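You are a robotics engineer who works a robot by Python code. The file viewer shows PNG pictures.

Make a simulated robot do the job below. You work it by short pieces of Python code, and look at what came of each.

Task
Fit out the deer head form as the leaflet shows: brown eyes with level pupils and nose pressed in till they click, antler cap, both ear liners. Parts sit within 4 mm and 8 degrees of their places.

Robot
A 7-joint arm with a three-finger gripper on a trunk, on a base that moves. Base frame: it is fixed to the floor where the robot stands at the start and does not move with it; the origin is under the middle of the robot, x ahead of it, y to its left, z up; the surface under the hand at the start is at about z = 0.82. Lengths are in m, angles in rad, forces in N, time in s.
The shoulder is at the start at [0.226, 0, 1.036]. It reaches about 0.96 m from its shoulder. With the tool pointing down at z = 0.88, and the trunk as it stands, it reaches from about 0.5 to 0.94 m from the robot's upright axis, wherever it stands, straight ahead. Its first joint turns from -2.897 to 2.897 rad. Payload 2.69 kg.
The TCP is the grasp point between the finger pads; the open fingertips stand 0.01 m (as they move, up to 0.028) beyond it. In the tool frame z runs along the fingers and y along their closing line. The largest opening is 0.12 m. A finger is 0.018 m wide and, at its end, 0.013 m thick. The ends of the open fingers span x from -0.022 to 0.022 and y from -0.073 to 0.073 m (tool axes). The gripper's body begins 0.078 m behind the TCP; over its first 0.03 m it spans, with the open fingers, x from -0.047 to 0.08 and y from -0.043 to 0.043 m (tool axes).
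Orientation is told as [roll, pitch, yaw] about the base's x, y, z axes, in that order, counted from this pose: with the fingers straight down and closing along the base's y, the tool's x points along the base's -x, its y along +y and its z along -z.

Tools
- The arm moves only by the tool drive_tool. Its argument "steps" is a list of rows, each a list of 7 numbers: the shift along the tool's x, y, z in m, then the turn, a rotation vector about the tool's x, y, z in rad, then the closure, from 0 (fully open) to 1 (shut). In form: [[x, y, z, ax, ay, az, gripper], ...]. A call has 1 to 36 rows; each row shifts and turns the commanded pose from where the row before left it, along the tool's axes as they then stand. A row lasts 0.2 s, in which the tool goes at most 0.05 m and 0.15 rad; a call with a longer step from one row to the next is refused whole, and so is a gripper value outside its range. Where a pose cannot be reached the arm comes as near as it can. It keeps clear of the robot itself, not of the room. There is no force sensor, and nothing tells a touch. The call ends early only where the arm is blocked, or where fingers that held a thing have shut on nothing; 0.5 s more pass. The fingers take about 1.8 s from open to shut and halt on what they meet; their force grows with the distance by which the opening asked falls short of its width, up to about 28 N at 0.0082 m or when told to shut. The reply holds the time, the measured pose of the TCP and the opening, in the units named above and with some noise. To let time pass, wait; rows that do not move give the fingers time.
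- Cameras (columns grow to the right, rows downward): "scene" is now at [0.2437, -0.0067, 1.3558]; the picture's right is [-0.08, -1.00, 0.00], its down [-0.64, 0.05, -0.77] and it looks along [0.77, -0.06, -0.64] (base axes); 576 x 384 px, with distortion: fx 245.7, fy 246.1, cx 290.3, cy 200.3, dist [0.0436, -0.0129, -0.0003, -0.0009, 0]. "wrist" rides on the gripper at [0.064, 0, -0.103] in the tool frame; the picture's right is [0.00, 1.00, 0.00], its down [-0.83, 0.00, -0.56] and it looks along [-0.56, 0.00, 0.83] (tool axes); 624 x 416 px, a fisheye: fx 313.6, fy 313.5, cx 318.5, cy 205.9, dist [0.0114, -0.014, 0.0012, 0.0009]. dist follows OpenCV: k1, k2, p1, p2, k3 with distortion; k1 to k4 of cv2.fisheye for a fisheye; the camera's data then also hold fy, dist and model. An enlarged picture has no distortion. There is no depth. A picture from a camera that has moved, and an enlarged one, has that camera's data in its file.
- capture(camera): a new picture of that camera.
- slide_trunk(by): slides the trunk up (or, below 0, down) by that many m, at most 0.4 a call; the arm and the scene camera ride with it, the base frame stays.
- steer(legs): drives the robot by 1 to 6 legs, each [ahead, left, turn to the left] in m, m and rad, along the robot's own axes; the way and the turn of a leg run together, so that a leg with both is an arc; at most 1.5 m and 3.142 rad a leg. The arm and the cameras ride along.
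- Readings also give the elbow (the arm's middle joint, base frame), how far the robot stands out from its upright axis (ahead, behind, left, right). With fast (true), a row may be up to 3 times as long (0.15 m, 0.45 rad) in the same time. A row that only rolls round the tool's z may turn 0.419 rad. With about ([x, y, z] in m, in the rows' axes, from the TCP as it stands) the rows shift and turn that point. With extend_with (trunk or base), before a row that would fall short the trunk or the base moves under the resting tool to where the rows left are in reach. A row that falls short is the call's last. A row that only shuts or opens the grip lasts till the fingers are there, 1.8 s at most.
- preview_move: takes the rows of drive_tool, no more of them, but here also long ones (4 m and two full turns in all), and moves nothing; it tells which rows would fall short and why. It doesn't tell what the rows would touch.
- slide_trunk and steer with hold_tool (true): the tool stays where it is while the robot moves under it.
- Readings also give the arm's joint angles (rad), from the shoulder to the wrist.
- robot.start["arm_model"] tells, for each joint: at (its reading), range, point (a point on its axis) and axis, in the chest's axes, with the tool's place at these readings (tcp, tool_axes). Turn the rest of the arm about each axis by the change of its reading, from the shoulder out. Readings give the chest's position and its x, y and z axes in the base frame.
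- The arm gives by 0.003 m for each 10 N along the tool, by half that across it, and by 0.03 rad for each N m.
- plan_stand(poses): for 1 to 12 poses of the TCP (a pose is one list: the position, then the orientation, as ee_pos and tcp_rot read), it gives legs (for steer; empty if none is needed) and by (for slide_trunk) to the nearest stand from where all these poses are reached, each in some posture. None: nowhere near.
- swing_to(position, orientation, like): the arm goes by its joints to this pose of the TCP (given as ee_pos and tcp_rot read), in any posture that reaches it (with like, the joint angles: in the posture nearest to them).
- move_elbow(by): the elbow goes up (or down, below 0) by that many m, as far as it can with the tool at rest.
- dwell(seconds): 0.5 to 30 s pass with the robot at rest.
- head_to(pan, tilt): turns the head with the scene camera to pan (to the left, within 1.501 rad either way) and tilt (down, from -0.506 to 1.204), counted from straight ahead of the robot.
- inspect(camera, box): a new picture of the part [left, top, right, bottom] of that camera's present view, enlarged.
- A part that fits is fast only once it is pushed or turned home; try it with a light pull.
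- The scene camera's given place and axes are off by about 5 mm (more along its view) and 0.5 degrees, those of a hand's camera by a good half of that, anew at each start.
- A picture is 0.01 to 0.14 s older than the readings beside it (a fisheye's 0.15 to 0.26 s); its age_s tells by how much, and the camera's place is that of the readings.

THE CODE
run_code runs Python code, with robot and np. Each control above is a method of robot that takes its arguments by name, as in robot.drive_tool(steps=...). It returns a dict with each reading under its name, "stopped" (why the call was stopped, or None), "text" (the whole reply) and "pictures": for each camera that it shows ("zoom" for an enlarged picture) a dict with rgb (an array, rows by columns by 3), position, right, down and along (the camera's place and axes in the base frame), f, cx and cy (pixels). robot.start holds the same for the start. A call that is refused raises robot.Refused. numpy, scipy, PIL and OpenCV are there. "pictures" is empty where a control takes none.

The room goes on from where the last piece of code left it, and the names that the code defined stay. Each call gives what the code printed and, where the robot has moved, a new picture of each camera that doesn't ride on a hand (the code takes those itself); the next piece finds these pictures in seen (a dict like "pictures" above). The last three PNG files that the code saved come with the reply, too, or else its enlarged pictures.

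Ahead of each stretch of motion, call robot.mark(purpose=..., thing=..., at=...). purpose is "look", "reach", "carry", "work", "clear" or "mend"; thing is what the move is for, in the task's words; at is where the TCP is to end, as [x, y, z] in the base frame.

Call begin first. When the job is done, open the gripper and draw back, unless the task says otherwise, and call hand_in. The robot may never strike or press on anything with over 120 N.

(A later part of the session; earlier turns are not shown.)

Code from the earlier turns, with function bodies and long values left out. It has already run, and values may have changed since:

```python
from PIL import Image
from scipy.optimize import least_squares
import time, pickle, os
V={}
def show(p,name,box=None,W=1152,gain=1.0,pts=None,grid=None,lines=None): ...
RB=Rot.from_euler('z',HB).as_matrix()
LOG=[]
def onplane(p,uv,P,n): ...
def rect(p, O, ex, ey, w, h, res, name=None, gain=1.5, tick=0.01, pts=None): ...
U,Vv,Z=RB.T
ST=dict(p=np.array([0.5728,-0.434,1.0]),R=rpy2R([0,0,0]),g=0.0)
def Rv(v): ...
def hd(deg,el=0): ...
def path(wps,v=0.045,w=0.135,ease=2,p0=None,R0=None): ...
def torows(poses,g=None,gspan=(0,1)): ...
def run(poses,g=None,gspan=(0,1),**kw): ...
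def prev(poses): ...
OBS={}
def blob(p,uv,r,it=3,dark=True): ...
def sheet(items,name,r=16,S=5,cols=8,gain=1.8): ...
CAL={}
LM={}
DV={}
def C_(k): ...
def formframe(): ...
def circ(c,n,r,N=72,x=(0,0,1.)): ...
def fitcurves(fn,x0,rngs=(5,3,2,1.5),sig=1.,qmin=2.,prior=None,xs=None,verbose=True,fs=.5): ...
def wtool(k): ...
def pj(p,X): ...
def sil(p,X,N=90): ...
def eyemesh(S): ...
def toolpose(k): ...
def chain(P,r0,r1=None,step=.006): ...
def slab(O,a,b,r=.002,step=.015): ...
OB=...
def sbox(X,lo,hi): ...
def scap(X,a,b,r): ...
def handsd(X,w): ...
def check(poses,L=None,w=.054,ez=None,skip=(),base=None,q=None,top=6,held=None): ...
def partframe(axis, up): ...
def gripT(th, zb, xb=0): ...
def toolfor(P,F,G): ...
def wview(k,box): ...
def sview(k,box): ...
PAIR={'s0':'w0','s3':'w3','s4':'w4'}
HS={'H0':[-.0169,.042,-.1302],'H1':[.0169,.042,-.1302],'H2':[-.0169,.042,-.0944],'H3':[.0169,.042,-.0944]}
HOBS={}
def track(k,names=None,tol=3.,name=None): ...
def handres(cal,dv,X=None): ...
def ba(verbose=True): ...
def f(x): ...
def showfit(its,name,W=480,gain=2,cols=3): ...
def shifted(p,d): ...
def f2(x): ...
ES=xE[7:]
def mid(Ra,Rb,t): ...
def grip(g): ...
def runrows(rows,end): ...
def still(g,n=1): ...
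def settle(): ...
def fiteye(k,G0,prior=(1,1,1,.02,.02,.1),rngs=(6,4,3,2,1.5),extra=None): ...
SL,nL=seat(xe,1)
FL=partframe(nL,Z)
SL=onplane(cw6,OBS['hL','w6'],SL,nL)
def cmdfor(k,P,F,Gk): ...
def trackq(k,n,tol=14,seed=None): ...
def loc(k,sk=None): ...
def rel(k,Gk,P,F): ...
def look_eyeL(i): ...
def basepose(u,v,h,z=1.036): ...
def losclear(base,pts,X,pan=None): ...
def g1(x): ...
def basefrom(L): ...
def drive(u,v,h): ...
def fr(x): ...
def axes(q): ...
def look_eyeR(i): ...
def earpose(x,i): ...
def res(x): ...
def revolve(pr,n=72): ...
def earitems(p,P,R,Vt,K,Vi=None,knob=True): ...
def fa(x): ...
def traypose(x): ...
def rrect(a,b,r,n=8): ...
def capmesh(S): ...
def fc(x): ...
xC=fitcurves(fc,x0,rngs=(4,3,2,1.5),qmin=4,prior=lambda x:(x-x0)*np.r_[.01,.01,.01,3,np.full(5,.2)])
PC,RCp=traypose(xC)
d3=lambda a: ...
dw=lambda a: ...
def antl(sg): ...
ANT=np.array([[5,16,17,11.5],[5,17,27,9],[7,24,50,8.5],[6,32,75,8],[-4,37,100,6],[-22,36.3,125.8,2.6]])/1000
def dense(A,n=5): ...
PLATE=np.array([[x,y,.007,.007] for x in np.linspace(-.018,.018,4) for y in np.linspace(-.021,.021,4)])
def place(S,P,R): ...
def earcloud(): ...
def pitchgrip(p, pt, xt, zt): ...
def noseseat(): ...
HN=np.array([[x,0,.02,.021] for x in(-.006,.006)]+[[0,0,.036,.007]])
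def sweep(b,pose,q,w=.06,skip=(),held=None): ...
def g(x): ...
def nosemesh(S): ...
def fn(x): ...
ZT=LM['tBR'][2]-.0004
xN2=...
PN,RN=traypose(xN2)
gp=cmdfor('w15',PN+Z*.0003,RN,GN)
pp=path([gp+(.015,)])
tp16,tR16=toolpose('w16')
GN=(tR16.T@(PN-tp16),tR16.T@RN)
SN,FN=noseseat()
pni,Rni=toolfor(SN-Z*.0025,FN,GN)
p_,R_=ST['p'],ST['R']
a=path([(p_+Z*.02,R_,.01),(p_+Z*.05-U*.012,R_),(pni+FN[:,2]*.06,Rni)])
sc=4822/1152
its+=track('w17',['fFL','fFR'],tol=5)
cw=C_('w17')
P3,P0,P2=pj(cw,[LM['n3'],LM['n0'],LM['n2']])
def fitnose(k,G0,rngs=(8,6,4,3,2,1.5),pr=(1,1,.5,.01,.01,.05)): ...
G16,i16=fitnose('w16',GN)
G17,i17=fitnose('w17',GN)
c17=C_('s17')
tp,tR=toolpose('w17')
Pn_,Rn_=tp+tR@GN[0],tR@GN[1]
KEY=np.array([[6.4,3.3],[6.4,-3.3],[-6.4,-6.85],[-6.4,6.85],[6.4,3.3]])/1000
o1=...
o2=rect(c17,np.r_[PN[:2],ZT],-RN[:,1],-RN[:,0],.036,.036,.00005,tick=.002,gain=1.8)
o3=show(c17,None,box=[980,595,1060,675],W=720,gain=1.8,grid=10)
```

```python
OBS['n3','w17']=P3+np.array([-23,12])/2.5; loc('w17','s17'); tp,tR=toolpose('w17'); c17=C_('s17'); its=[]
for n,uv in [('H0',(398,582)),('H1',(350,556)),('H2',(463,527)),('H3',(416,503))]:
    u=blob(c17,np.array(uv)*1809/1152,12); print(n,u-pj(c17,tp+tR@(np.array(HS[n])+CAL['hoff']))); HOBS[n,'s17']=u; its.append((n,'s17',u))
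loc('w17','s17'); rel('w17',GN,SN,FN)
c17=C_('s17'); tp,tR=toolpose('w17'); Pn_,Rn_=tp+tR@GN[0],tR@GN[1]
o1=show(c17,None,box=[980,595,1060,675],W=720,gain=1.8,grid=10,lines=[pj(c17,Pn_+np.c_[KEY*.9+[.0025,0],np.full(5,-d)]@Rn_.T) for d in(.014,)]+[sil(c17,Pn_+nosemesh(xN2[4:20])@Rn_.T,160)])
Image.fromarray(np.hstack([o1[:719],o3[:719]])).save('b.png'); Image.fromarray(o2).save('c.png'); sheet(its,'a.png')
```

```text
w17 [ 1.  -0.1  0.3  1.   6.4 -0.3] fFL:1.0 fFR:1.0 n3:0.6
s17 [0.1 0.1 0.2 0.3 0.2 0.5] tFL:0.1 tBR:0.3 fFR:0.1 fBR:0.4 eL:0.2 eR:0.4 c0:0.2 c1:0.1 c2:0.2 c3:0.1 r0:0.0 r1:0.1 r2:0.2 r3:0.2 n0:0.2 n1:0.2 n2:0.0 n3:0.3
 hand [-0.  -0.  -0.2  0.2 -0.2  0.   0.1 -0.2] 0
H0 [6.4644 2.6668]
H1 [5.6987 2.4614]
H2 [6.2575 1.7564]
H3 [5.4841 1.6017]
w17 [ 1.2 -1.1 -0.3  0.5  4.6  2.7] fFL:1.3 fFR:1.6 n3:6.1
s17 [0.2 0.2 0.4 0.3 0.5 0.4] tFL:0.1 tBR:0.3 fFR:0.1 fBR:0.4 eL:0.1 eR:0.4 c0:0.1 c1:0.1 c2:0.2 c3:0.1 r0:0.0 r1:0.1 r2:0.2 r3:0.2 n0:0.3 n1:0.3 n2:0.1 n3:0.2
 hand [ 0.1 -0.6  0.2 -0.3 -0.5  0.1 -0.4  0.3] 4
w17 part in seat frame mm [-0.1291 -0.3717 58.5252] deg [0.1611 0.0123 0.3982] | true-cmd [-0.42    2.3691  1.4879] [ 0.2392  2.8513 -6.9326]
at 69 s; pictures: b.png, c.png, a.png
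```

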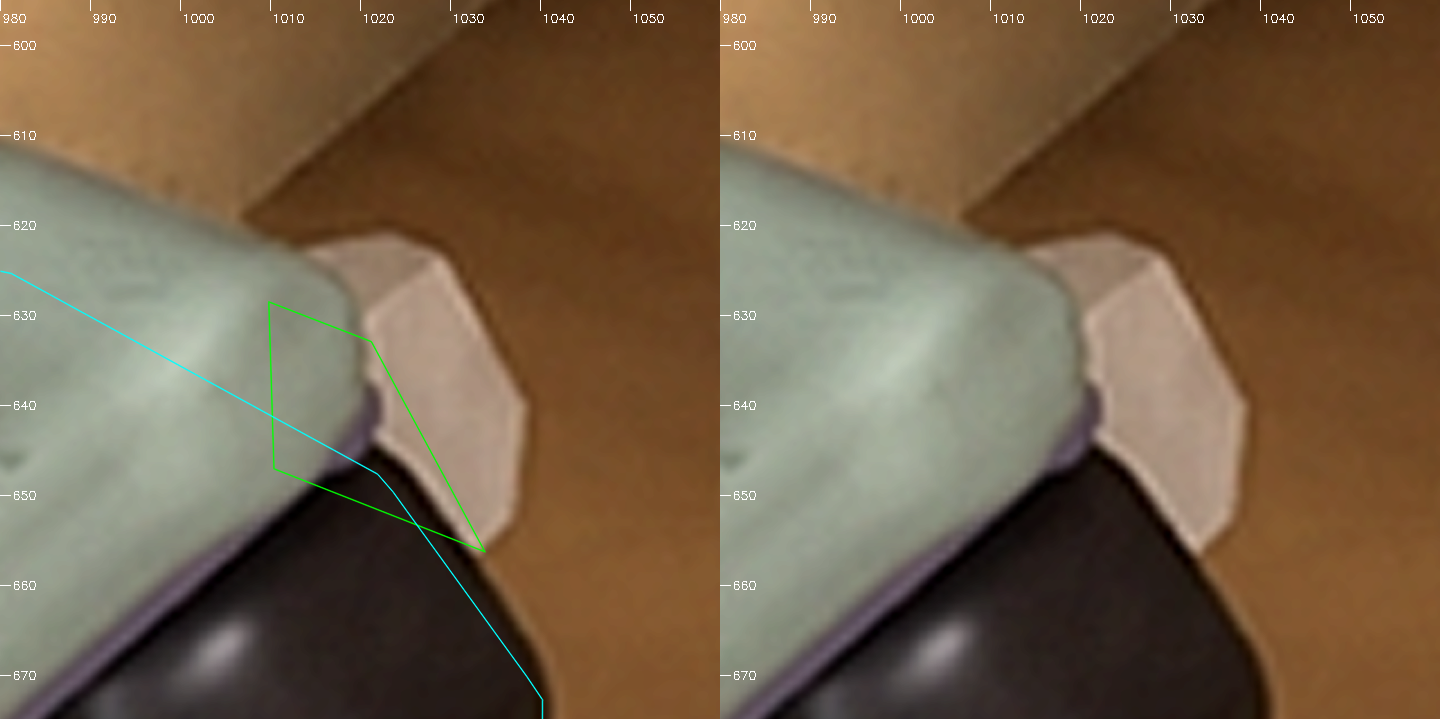

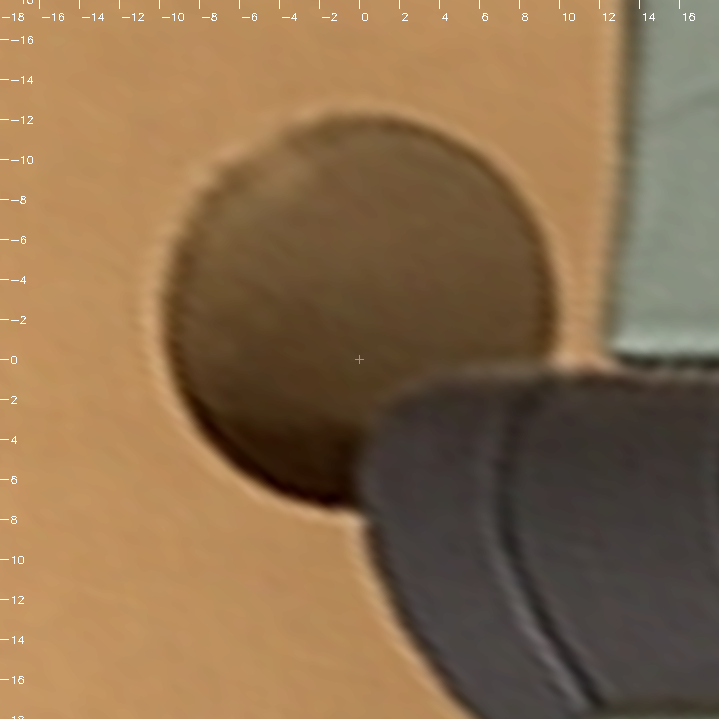

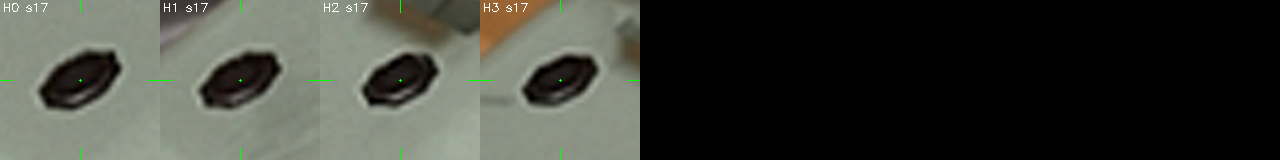

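```python
for key in [k for k in OBS if k[0]=='py2']: OBS.pop(key)
ba(['w15','w16','w17','s17']); FO,FR=formframe(); SN,FN=noseseat(); ZT=LM['tBR'][2]-.0004
c17=C_('s17'); hx=fitcurves(lambda x:[(c17,circ(RB@[x[0]/1000,x[1]/1000,ZT],Z,x[2]/1000,x=RB@hd(-70))[:52])],[744.3,524.2,9.8],rngs=(2,1.5,1)); print('tray hole',hx)
tp16,tR16=toolpose('w16'); GS=(tR16.T@(RB@[hx[0]/1000,hx[1]/1000,ZT+.0003]-tp16),tR16.T@RN); print('peg root in tool',GS[0]*1e3)
tp,tR=toolpose('w17'); Pn_,Rn_=tp+tR@GS[0],tR@GS[1]
def pegpts(x): return np.array([np.r_[KEY[i]*s+[x[0]/1000,0],-L/1000] for s,L,ii in[(x[1],x[2],(0,1,2)),(.95,x[3],(0,1,2))] for i in ii])
U_=np.array([(1022.7,620.8),(1029,623.2),(1038.5,639.8),(1013.5,622.3),(1024,627),(1037,652.7)])
s=least_squares(lambda x:(pj(c17,Pn_+pegpts(x)@Rn_.T)-U_).ravel(),[0,.7,20,16]); print('peg up offset, tip scale, length, shoulder',s.x,s.fun.round(1))
rel('w17',GS,SN,FN)
cw=C_('w17'); print('n3 by ray',FN.T@(onplane(cw,OBS['n3','w17'],SN,FN[:,2])-LM['n3'])*1e3)
```

```text
cost 113.4954228907
scene [-0.1571  0.3867  1.2344 -1.1464  7.33    1.0737] [0.3064 0.3204 0.3196 0.4075 0.4134 0.3682]
wrist [ 1.6454 -0.9909  3.0586 -0.779  -0.4685 -0.9425] [0.1394 0.129  0.1784 0.6529 0.7138 0.7327] hoff [0.0906 0.1217 0.9013]
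hand [ 0.1 -0.1 -0.1  0.2 -0.1 -0.   0.1 -0.2  0.1 -0.5  0.2 -0.3 -0.5  0.2 -0.4  0.3]
s17 [0.1 0.2 0.1 0.2 0.2 0.3] tFL:0.1 tBR:0.2 fFR:0.1 fBR:0.2 eL:0.1 eR:0.3 c0:0.1 c1:0.1 c2:0.1 c3:0.1 r0:0.1 r1:0.1 r2:0.1 r3:0.1 n0:0.1 n1:0.2 n2:0.0 n3:0.1
w15 [-0.2 -0.  -0.   0.4  1.1 -0. ] tcFR:0.4 paBR:2.7
w16 [-0.  -0.5 -0.2 -0.2  0.4 -0.3] tBR:0.4 fFL:0.6
w17 [ 1.1 -0.8 -0.1  0.5  3.5  1.8] fFL:1.5 fFR:0.8 n3:2.4
n 52 mad px 0.1 sd [0.0128 0.016  0.009 ]
tray hole [744.0578 524.2414   9.924 ]
peg root in tool [-0.3308 -0.3516 28.7999]
peg up offset, tip scale, length, shoulder [ 0.9042  0.6146 18.6014 14.6335] [-0.3  0.2  1.1  0.8  0.1  0.1 -1.4 -0.   0.1 -0.   0.3 -1.1]
w17 part in seat frame mm [ 2.6854 -0.2697 57.1474] deg [0.0613 0.0018 0.334 ] | true-cmd [-0.1649  2.5884  1.2709] [-0.6777  1.9324 -6.3653]
n3 by ray [-0.1848 -0.1395  0.0635]
at 69 s; pictures: none, as the robot has not moved
```

```python
GS2=(GS[0]+GS[1][:,0]*.0003,GS[1])
r=run(path([cmdfor('w17',SN+FN[:,2]*.04,FN,GS2)+(.012,),cmdfor('w17',SN+FN[:,2]*.024,FN,GS2)+(.01,)],ease=1)); settle()
def look_nose(i):
    w,s='w%d'%i,'s%d'%i; wview(w,[165,5,420,270]); sview(s,[90,130,320,310]); PAIR[s]=w
    DV[w]=DV['w17'].copy(); DV[s]=DV['s17'].copy()
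    its=track(s,['tBR','fFR','fBR','eL','eR'],tol=4)+trackq(s,'c',5)+trackq(s,'r',5); loc(w,s); its+=track(w,['fFL','fFR'],tol=4); loc(w,s); sheet(its,'a.png'); rel(w,GS2,SN,FN)
    Gk,ik=fitnose(w,GN); cw=C_(w); c=C_(s); tp,tR=toolpose(w); P=pj(c,SN)
    show(V[w],'c.png',W=900,gain=2,lines=[pj(cw,circ(SN,FN[:,2],.0175)),sil(cw,SL+nL*.0006+eyemesh(ES)@FL.T),ik[0][1]])
    show(c,'b.png',box=[P[0]-90,P[1]-50,P[0]+50,P[1]+90],W=840,gain=1.8,lines=[pj(c,[LM['n%d'%(j%4)] for j in range(5)])],pts=pj(c,tp+tR@GS[0]+pegpts(s_peg)@(tR@GS[1]).T))
s_peg=s.x.copy(); look_nose(18)
```

```text
t 70.2 ee [ 0.7887 -0.0872  0.9465] bench [0.7128 0.3487 0.9465] grip 0.0395 q [-1.845, 0.536, 1.129, 2.131, 1.449, 1.026, -0.836] elbow(b) [0.299  0.1086 0.7389] chest [0.2258, -0.2618, 1.0392] stopped None
   err tool mm [-0.7875  1.1573  1.1263] mrad [ 0.5883  0.3956 -1.5057]  cam in cmd tool [  62.8867    1.4878 -102.4721] cam in meas tool [  63.7147    0.3655 -103.5734] [-0.4624 -0.4598  1.5141]
t 70.7 ee [ 0.7885 -0.087   0.9465] bench [0.7125 0.3488 0.9465] grip 0.0395 q [-1.845, 0.534, 1.129, 2.133, 1.449, 1.026, -0.836] elbow(b) [0.299  0.1086 0.7389] chest [0.2257, -0.2618, 1.0392] stopped None
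   err tool mm [-0.7209  1.1582  0.8514] mrad [ 1.596   1.4098 -4.5008]  cam in cmd tool [  62.8159    1.4904 -102.7803] cam in meas tool [  63.6811    0.4532 -103.5426] [-0.4633 -0.4599  1.5171]
w18 [ 0.4 -0.6  1.   0.3  0.3  0. ] 
s18 [-0.1  0.2  0.1  0.1 -0.1  0.2] tBR:0.3 fFR:0.2 fBR:0.0 eL:0.1 eR:0.1 c0:0.2 c1:0.1 c2:0.2 c3:0.1 r0:0.2 r1:0.2 r2:0.1 r3:0.2
 hand [ 0.2 -0.3  0.3 -0.2 -0.3  0.4 -0.2  0.3] 4
w18 [ 0.8 -0.3  1.   0.3 -2.5  0.9] fFL:0.2 fFR:0.5
s18 [-0.1  0.2  0.1  0.2 -0.   0.2] tBR:0.3 fFR:0.2 fBR:0.0 eL:0.1 eR:0.1 c0:0.2 c1:0.1 c2:0.2 c3:0.1 r0:0.2 r1:0.2 r2:0.1 r3:0.2
 hand [ 0.3 -0.2  0.3 -0.2 -0.4  0.3 -0.4  0.2] 4
w18 part in seat frame mm [ 0.246  -0.368  24.0013] deg [-0.0031 -0.0433 -0.3185] | true-cmd [-0.5117  2.8187  1.2711] [-1.4433  1.8495 -0.8083]
n 164 mad px 0.53 sd [0.0861 0.054  0.0932 0.0089 0.0079 0.0024]
in hand [ 0.9426 -2.9666 25.9242] deg [ 0.5898  2.1227 -0.1931]
at 71 s; pictures: scene, a.png, c.png, b.png
```

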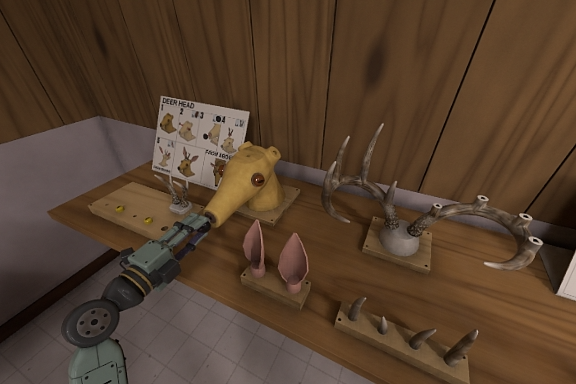

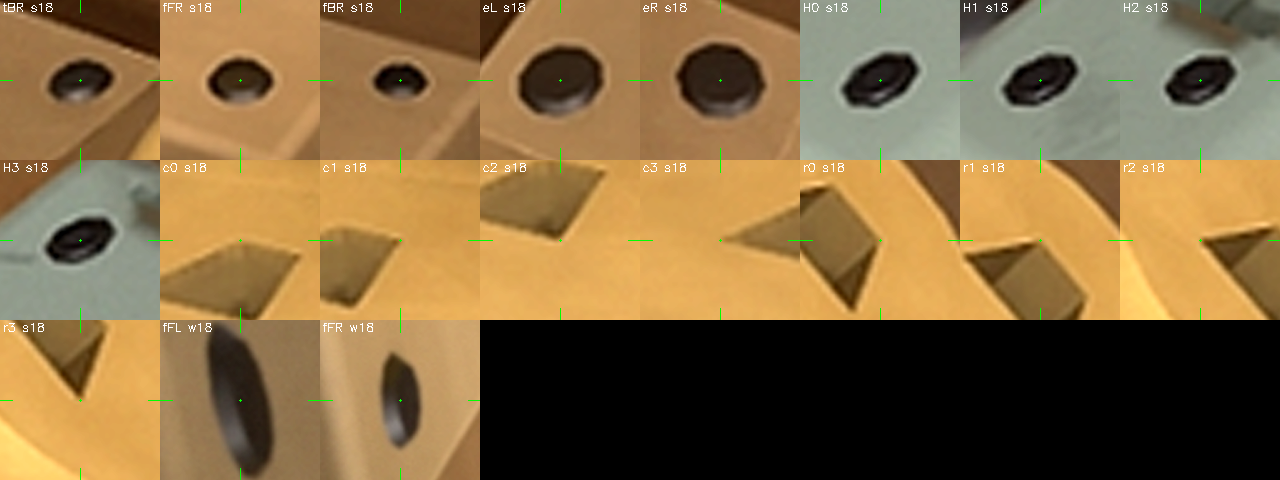

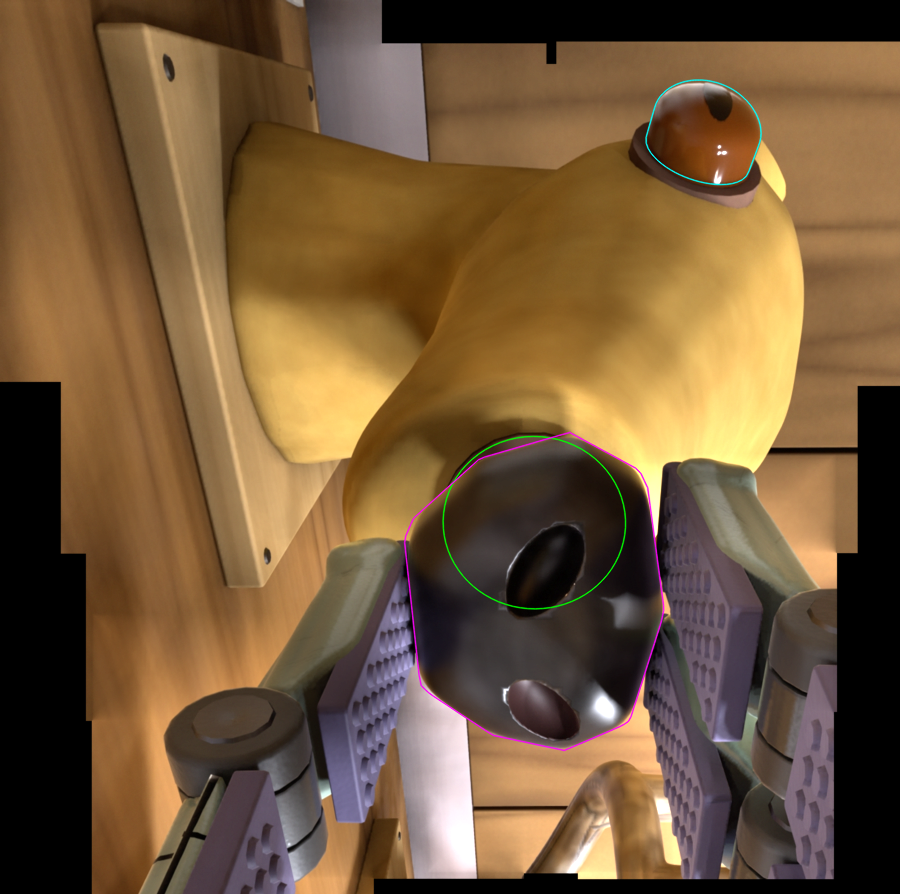

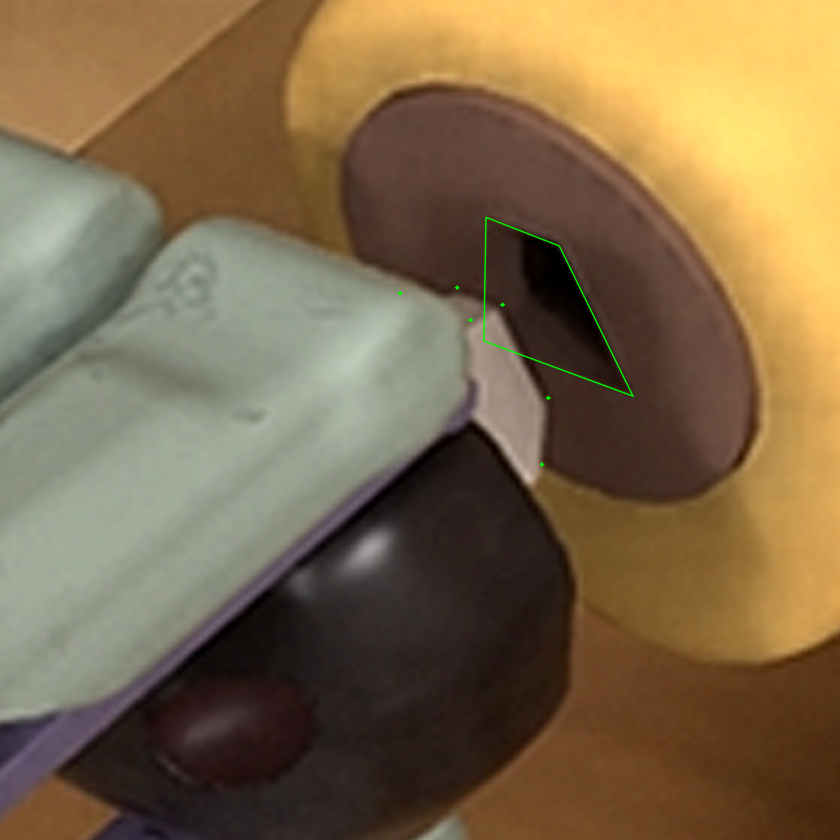

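```python
nN=FN[:,2]; robot.mark(purpose='work',thing='nose',at=toolfor(SN,FN,GS2)[0].tolist())
e0=(np.array(LOG[-1]['ee_pos'])-ST['p'])@nN
r=run(path([cmdfor('w18',SN+nN*.02,FN,GS2)+(.004,),cmdfor('w18',SN+nN*.010,FN,GS2)+(.004,)],ease=0))
lag=(np.array(r['ee_pos'])-ST['p'])@nN-e0; print('lag',lag)
if lag<.004:
    r=run(path([cmdfor('w18',SN-nN*.0075,FN,GS2)+(.004,)],ease=0)); e1=np.array(r['ee_pos']); lag=(e1-ST['p'])@nN-e0; print('lag',lag)
    if lag<.0095:
        r=run(path([cmdfor('w18',SN+nN*(lag-.0075+.0025),FN,GS2)+(.004,)],ease=0)); print('moved under pull',(np.array(r['ee_pos'])-e1)@nN)
settle(); look_nose(19)
```

```text
t 71.8 ee [ 0.8002 -0.0926  0.9481] bench [0.7254 0.3503 0.9481] grip 0.0395 q [-1.81, 0.541, 1.133, 2.122, 1.47, 0.995, -0.852] elbow(b) [0.3034 0.1174 0.7389] chest [0.2258, -0.2618, 1.0392] stopped None
   err tool mm [ 0.2355  2.9811 -0.237 ] mrad [-3.1717  1.365  -3.9408]  cam in cmd tool [  62.9527    0.984  -102.3278] cam in meas tool [  62.8633   -1.4261 -102.0105] [-0.4641 -0.4593  1.5156]
lag 0.001097258356518897
t 73.1 ee [ 0.8069 -0.0988  0.9469] bench [0.7343 0.3487 0.9469] grip 0.0395 q [-1.78, 0.553, 1.133, 2.115, 1.487, 0.974, -0.864] elbow(b) [0.3021 0.1203 0.7412] chest [0.2246, -0.2614, 1.0386] stopped None
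   err tool mm [-1.5638  1.8331 -8.7947] mrad [-1.1789 -1.6277 -5.9589]  cam in cmd tool [  62.407     0.23   -110.9439] cam in meas tool [  63.8125   -1.1019 -102.2548] [-0.4604 -0.4601  1.518 ]
lag 0.009647824616193443
t 73.6 ee [ 0.8069 -0.0988  0.9469] bench [0.7343 0.3487 0.9469] grip 0.0395 q [-1.78, 0.553, 1.133, 2.115, 1.487, 0.976, -0.864] elbow(b) [0.3021 0.1203 0.7412] chest [0.2248, -0.2615, 1.0387] stopped None
   err tool mm [-1.5638  1.8331 -8.7947] mrad [-1.1789 -1.6277 -5.9589]  cam in cmd tool [  62.4065    0.13   -110.9444] cam in meas tool [  63.8126   -1.2019 -102.2554] [-0.4607 -0.4598  1.5179]
w19 [ 1.1 -0.5  1.4  0.2  1.   0.2] 
s19 [-0.2  0.3 -0.   0.  -0.2  0.1] fFR:0.2 fBR:0.0 eL:0.1 eR:0.1 c0:0.4 c1:0.1 c2:0.1 c3:0.1 r0:0.2 r1:0.1 r2:0.1 r3:0.2
 hand [ 0.  -0.1  0.2 -0.2 -0.1  0.4 -0.2  0.1] 4
w19 [ 1.8 -0.1  1.3 -0.3 -1.9  1.6] fFL:0.1 fFR:0.4
s19 [-0.1  0.3  0.   0.1 -0.1  0.1] fFR:0.2 fBR:0.0 eL:0.1 eR:0.1 c0:0.4 c1:0.1 c2:0.1 c3:0.1 r0:0.2 r1:0.1 r2:0.1 r3:0.2
 hand [ 0.2 -0.1  0.3 -0.1 -0.2  0.2 -0.3 -0. ] 4
w19 part in seat frame mm [ 0.2055 -0.1044  0.5546] deg [-0.0767 -0.0472  0.1447] | true-cmd [-0.5871  3.0386 -6.7843] [-2.2687  0.5296 -3.3422]
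n 166 mad px 0.53 sd [0.0802 0.0471 0.0921 0.0074 0.0073 0.0025]
in hand [ 0.9366 -2.9516 25.9227] deg [ 0.3544  2.1606 -0.2773]
at 74 s; pictures: scene, a.png, c.png, b.png
```

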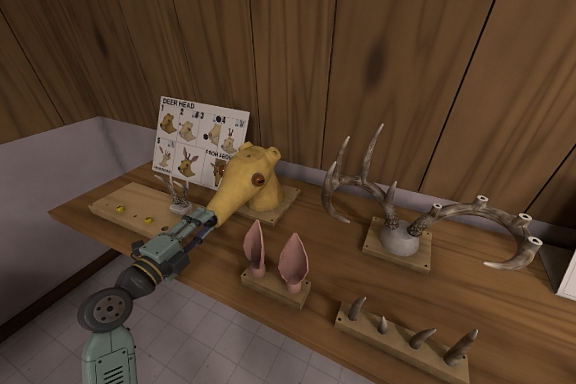

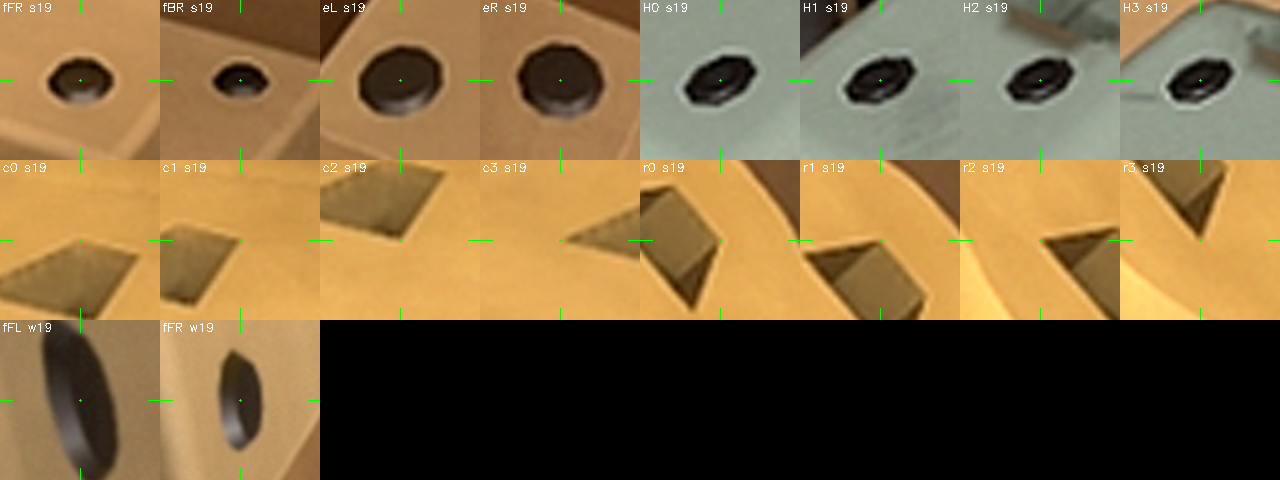

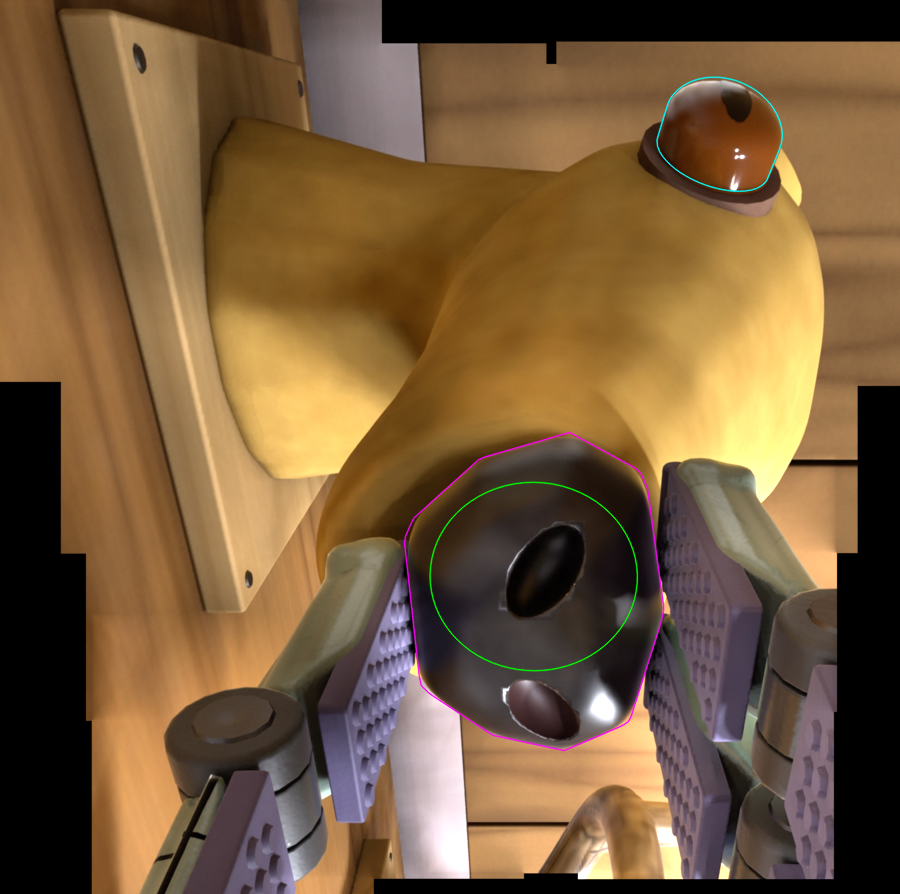

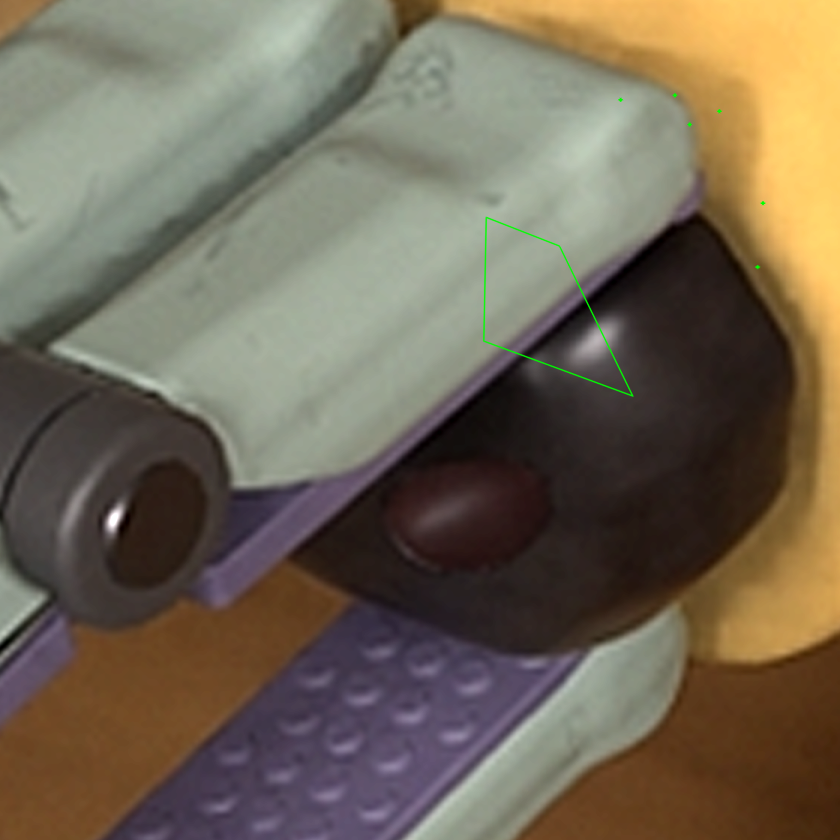

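```python
r=run(path([cmdfor('w18',SN+nN*.0031,FN,GS2)+(.004,)],ease=0)); print('moved under pull',(np.array(r['ee_pos'])-e1)@nN); settle(); look_nose(20)
c0,c1,c2,c3,c17,cw12,cw15,cw16=[C_(k) for k in('s0','s1','s2','s3','s17','w12','w15','w16')]
def fc(x):
    P,R=traypose(x); return [(p,sil(p,P+capmesh(x[4:])@R.T,160),dict(sign=1,w=(.6,.2,-1.1))) for p in (c0,c1,c2,c3,c17,cw15,cw16)]
x0=xC.copy(); x0[3]=.6; xC=fitcurves(fc,x0,rngs=(4,3,2,1.5),qmin=4,prior=lambda x:(x-x0)*np.r_[.01,.01,.01,3,np.full(5,.2)]); print('cap',xC); PC,RCp=traypose(xC)
def tube(p,A,P,R,n=6):
    D=dense(A,n); X=P+D[:,:3]@R.T; t=np.gradient(X,axis=0); d=X-p['position']; nn=np.cross(t,d); nn/=np.linalg.norm(nn,axis=1)[:,None]
    return [(p,X+nn*D[:,3:]),(p,X-nn*D[:,3:])]
def inview(p): return lambda Q:(Q.min(1)>25)&(Q[:,0]<p['rgb'].shape[1]-25)&(Q[:,1]<p['rgb'].shape[0]-25)
def ft(x):
    A=ANT[1:].copy(); A[:4,[0,1,3]]=x.reshape(4,3)/1000; return [it for p in (c2,c3,c17,c1) for sg in(1,-1) for it in tube(p,A*[1,sg,1,1],PC,RCp)]+[it+(dict(mask=inview(p)),) for p in (cw15,) for sg in(1,-1) for it in tube(p,A[:3]*[1,sg,1,1],PC,RCp)]
x0=ANT[1:5][:,[0,1,3]].ravel()*1000; xt=fitcurves(ft,x0,rngs=(5,4,3,2),prior=lambda x:(x-x0)*.2,verbose=False); print(xt.reshape(4,3)); showfit(ft(xt),'a.png',W=500,gain=1.8); ANT[1:5,[0,1,3]]=xt.reshape(4,3)/1000
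os.remove('b.png'); os.remove('c.png')
```

```text
t 74.4 ee [ 0.8069 -0.0988  0.9468] bench [0.7343 0.3487 0.9468] grip 0.0395 q [-1.785, 0.552, 1.131, 2.117, 1.484, 0.977, -0.862] elbow(b) [0.306  0.1182 0.7389] chest [0.2261, -0.2633, 1.0384] stopped None
   err tool mm [-1.5717  1.6798  1.8047] mrad [-1.173   1.3723 -5.9421]  cam in cmd tool [  62.2606   -0.1224 -100.3788] cam in meas tool [  63.9818   -1.3027 -102.0976] [-0.4636 -0.4606  1.5179]
moved under pull 0.0
t 74.9 ee [ 0.8069 -0.0989  0.9468] bench [0.7344 0.3486 0.9468] grip 0.0395 q [-1.784, 0.552, 1.133, 2.117, 1.485, 0.976, -0.862] elbow(b) [0.306  0.1182 0.7389] chest [0.2258, -0.2633, 1.0383] stopped None
   err tool mm [-1.6571  1.68    1.8567] mrad [-1.1743  1.3835 -7.9421]  cam in cmd tool [ 62.2075   1.7735 -99.5113] cam in meas tool [  64.0016    0.7203 -101.2791] [-0.462  -0.4608  1.5197]
w20 [ 0.9 -0.1  1.4 -0.2  0.9 -0.2] 
s20 [-0.1  0.3 -0.   0.1 -0.1  0. ] fFR:0.2 fBR:0.1 eL:0.1 eR:0.1 c0:0.2 c1:0.2 c2:0.2 c3:0.1 r0:0.1 r1:0.1 r2:0.1 r3:0.1
 hand [ 0.1 -0.1  0.1 -0.2 -0.   0.4 -0.2  0.1] 4
w20 [ 1.6  0.3  1.3 -0.8 -2.3  1.1] fFL:0.1 fFR:0.6
s20 [-0.1  0.3 -0.   0.2 -0.1  0. ] fFR:0.2 fBR:0.0 eL:0.1 eR:0.0 c0:0.2 c1:0.2 c2:0.2 c3:0.1 r0:0.1 r1:0.1 r2:0.1 r3:0.1
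 hand [ 0.3 -0.   0.2 -0.2 -0.2  0.2 -0.4  0. ] 4
w20 part in seat frame mm [ 0.3068 -0.244   0.6414] deg [ 0.0009 -0.122   0.1532] | true-cmd [-0.7728  3.0504  3.7289] [-3.5673  1.8898 -3.4862]
n 167 mad px 0.54 sd [0.0861 0.056  0.0984 0.009  0.0077 0.0027]
in hand [ 0.9413 -2.9523 25.9062] deg [ 0.5327  2.1317 -0.181 ]
n 664 mad px 0.19 sd [0.0091 0.0104 0.0255 0.0132 0.0116 0.0164 0.0378 0.0802 0.0906]
cap [833.7507 550.9534   0.9062   1.9357  25.6971  28.5794  11.704   13.4568   1.1571]
[[ 3.4755 17.1504  8.7638]
 [ 7.3815 22.893   8.1875]
 [ 7.3619 32.7125  7.7114]
 [-3.0645 39.6979  5.3031]]
at 75 s; pictures: scene, a.png
```

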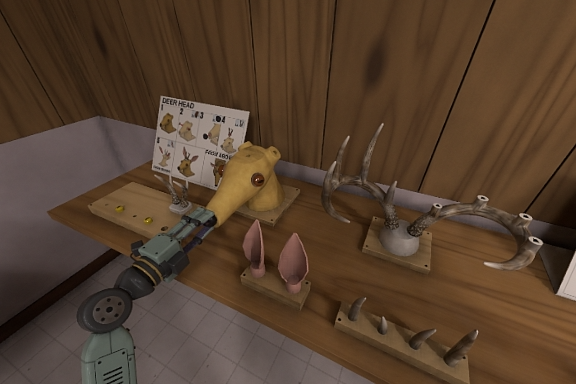

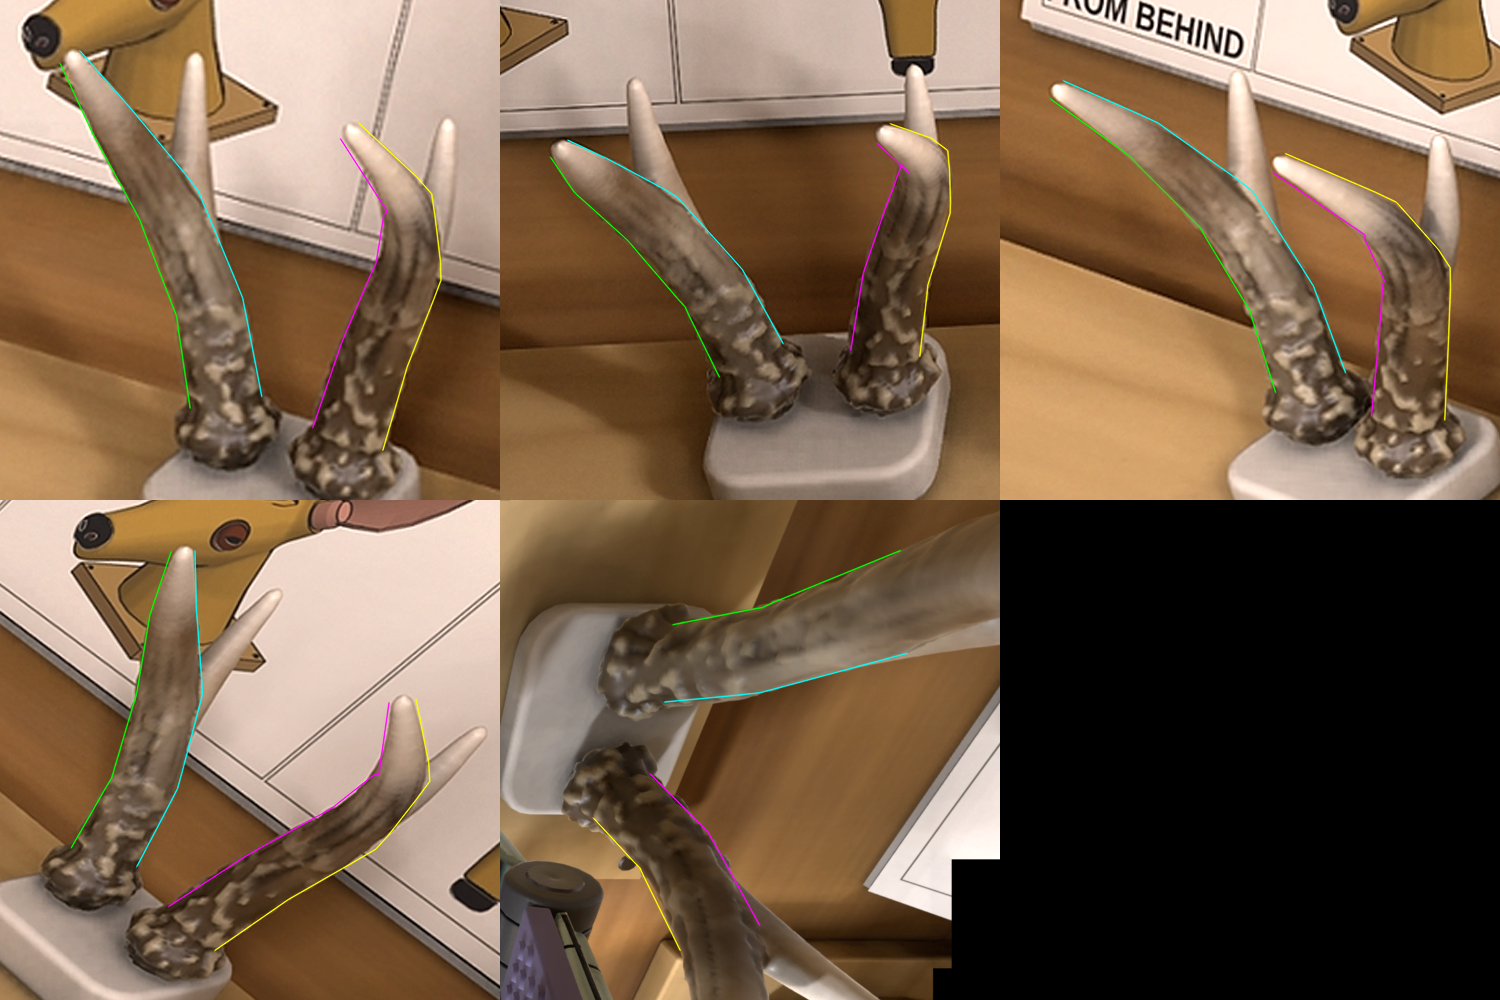

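```python
ANTS=np.vstack([dense(A*[1,sg,1,1]) for sg in(1,-1) for A in(ANT,np.array([[8,27,60,6],[16,32,83,5.5],[23,33.8,105.7,2.6]])/1000)])
OB['cap']=place(np.vstack([ANTS,PLATE]),PC,RCp); OB['nose']=np.array([np.r_[SN+nN*.004+FR[:,1]*y,.021] for y in(-.005,.005)])
for p in (52,55,58):
    for uc in (-.019,-.021,-.023):
        Gc=pitchgrip(p,[uc,0,-.001],-.022,.0265); X=place(ANTS,*Gc)
        print(p,uc,[{m:round((d-X[:,3])[ANTS[:,2]>.026].min()*1e3,1) for m,d in handsd(X[:,:3],w).items() if m in('fingers','thumb','body')} for w in(.0572,.076)])
GC=pitchgrip(55,[-.021,0,-.001],-.022,.0265); pcg,Rcg=toolfor(PC,RCp,GC)
pc=ST['p']+nN*.045+Z*.003
a=path([(pc,ST['R'],.025),(RB@[.71,.47,.985],mid(ST['R'],Rcg,.6)),(pcg-Rcg[:,2]*.045,Rcg)]); q=check(a,w=.076); prev(a); check(path([(pcg,Rcg,.01)],p0=a[-1][0],R0=Rcg),q=q,w=.076)
```

```text
52 -0.019 [{'fingers': np.float64(-0.3), 'thumb': np.float64(3.3), 'body': np.float64(25.2)}, {'fingers': np.float64(8.6), 'thumb': np.float64(12.4), 'body': np.float64(25.2)}]
52 -0.021 [{'fingers': np.float64(0.1), 'thumb': np.float64(3.9), 'body': np.float64(26.9)}, {'fingers': np.float64(9.1), 'thumb': np.float64(12.8), 'body': np.float64(26.9)}]
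52 -0.023 [{'fingers': np.float64(0.7), 'thumb': np.float64(4.7), 'body': np.float64(28.7)}, {'fingers': np.float64(9.5), 'thumb': np.float64(13.3), 'body': np.float64(28.7)}]
55 -0.019 [{'fingers': np.float64(-0.6), 'thumb': np.float64(3.2), 'body': np.float64(19.7)}, {'fingers': np.float64(5.7), 'thumb': np.float64(12.2), 'body': np.float64(19.7)}]
55 -0.021 [{'fingers': np.float64(-0.2), 'thumb': np.float64(3.8), 'body': np.float64(21.3)}, {'fingers': np.float64(7.7), 'thumb': np.float64(12.7), 'body': np.float64(21.3)}]
55 -0.023 [{'fingers': np.float64(0.4), 'thumb': np.float64(4.5), 'body': np.float64(23.0)}, {'fingers': np.float64(9.3), 'thumb': np.float64(13.2), 'body': np.float64(23.0)}]
58 -0.019 [{'fingers': np.float64(-1.1), 'thumb': np.float64(3.0), 'body': np.float64(14.0)}, {'fingers': np.float64(2.4), 'thumb': np.float64(11.9), 'body': np.float64(14.0)}]
58 -0.021 [{'fingers': np.float64(-0.4), 'thumb': np.float64(3.6), 'body': np.float64(15.7)}, {'fingers': np.float64(4.4), 'thumb': np.float64(12.5), 'body': np.float64(15.7)}]
58 -0.023 [{'fingers': np.float64(-0.0), 'thumb': np.float64(4.3), 'body': np.float64(17.4)}, {'fingers': np.float64(6.4), 'thumb': np.float64(13.0), 'body': np.float64(17.4)}]
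 ik err 0.0000 lim 0.42 q [-1.16  1.43  1.09  1.11  1.56  1.43  0.62] elbow [0.408 0.309 1.005] wrist [0.655 0.548 1.118]
   cap/fingers 13@21, nose/fingers 14@0, form/thumb 20@0, nose/thumb 20@0, form/fingers 20@0, cap/thumb 23@21
21 rows; every row is in reach
 ik err 0.0000 lim 0.58 q [-1.11  1.39  1.12  1.07  1.59  1.37  0.63] elbow [0.427 0.307 0.99 ] wrist [0.681 0.548 1.081]
   tray/fingers 4@7, cap/fingers 8@7, tray/thumb 8@7, cap/thumb 10@7, cap/body 21@7, cap/cam 24@7
at 75 s; pictures: scene
```

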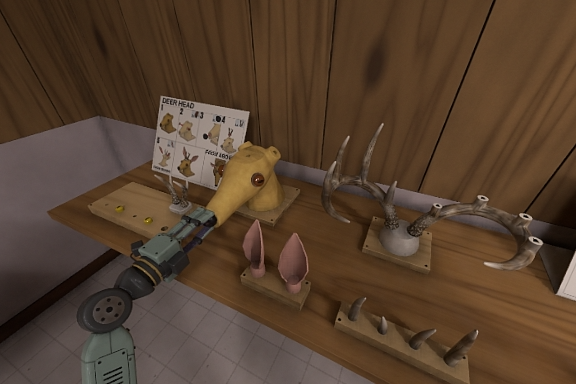

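```python
robot.mark(purpose='clear',thing='nose',at=pc.tolist())
ST['g']=.5; n=int(np.argmin([np.linalg.norm(p-pc) for p,_ in a])); rows=torows(a,g=.365,gspan=(0,.5))
r=runrows(still(.5)+rows[:n],a[n])
robot.mark(purpose='reach',thing='antler cap',at=pcg.tolist())
r=runrows(rows[n:],a[-1]); settle()
wview('w21',[120,0,520,260]); sview('s21',[60,110,320,290]); PAIR['s21']='w21'
its=track('s21',['tFL','tBR','fFR','fBR','eL','eR'],tol=4)+trackq('s21','c',5)+trackq('s21','r',5); loc('w21','s21'); its+=track('w21',['tBR','fFL'],tol=6); loc('w21','s21'); sheet(its,'c.png')
rel('w21',GC,PC,RCp); cw=C_('w21')
show(V['w21'],'a.png',gain=2,grid=200,lines=[sil(cw,PC+capmesh(xC[4:])@RCp.T,160)]); show(V['s21'],'b.png',gain=1.6,grid=100)
```

```text
t 76.6 ee [ 0.7686 -0.0753  0.9509] bench [0.6894 0.348  0.9509] grip 0.0643 q [-1.897, 0.518, 1.115, 2.149, 1.417, 1.075, -0.838] elbow(b) [0.295  0.0998 0.7386] chest [0.2258, -0.262, 1.0387] stopped None
   err tool mm [ 0.3921  3.2615 -0.3768] mrad [-3.171   2.3782 -5.9341]  cam in cmd tool [  62.8445    1.1707 -103.4781] cam in meas tool [  62.7077   -1.3927 -102.958 ] [-0.4619 -0.4598  1.5171]
t 80.6 ee [0.9622 0.0407 0.9274] bench [0.7908 0.5497 0.9274] grip 0.0751 q [-1.157, 1.438, 1.094, 1.107, 1.555, 1.431, 0.611] elbow(b) [0.4084 0.3107 1.007 ] chest [0.2259, -0.2621, 1.0386] stopped None
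   err tool mm [ 2.1759  0.5995 -1.3458] mrad [-4.7084 -1.8464 -4.7176]  cam in cmd tool [  66.0141    0.923  -105.4583] cam in meas tool [  63.6424    1.1147 -104.2268] [-0.4617 -0.4595  1.5155]
t 81.1 ee [0.9598 0.0414 0.9268] bench [0.7884 0.549  0.9268] grip 0.0751 q [-1.161, 1.436, 1.096, 1.11, 1.557, 1.429, 0.609] elbow(b) [0.4076 0.3089 1.0047] chest [0.2258, -0.262, 1.0387] stopped None
   err tool mm [-0.1443  1.2556 -2.238 ] mrad [-3.5501  2.1601 -6.3321]  cam in cmd tool [  65.0867   -1.2005 -104.7648] cam in meas tool [  65.4654   -1.6785 -102.393 ] [-0.464  -0.4634  1.5148]
w21 [ 0.6 -1.1  0.3 -0.3  0.4  0.3] 
s21 [ 0.   0.2  0.1  0.1 -0.   0.4] tBR:0.3 fFR:0.2 fBR:0.1 eL:0.2 eR:0.2 c0:0.1 c1:0.2 c2:0.3 c3:0.2 r0:0.2 r1:0.1 r2:0.1 r3:0.2
 hand [ 0.1  0.   0.2  0.  -0.3 -0.  -0.2  0. ] 4
w21 [ 0.8 -1.3  0.5 -2.9 -1.9  0.9] fFL:0.3
s21 [0.1 0.2 0.1 0.1 0.  0.3] tBR:0.3 fFR:0.2 fBR:0.1 eL:0.2 eR:0.2 c0:0.1 c1:0.2 c2:0.3 c3:0.2 r0:0.2 r1:0.1 r2:0.1 r3:0.2
 hand [ 0.2  0.2  0.   0.  -0.  -0.1 -0.2 -0.2] 4
w21 part in seat frame mm [-25.522   -1.2437  39.1882] deg [-0.4134 -0.1595  0.2661] | true-cmd [ 1.4654  1.088  -1.7513] [-3.2464  2.783  -7.9436]
at 81 s; pictures: scene, c.png, a.png, b.png
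```

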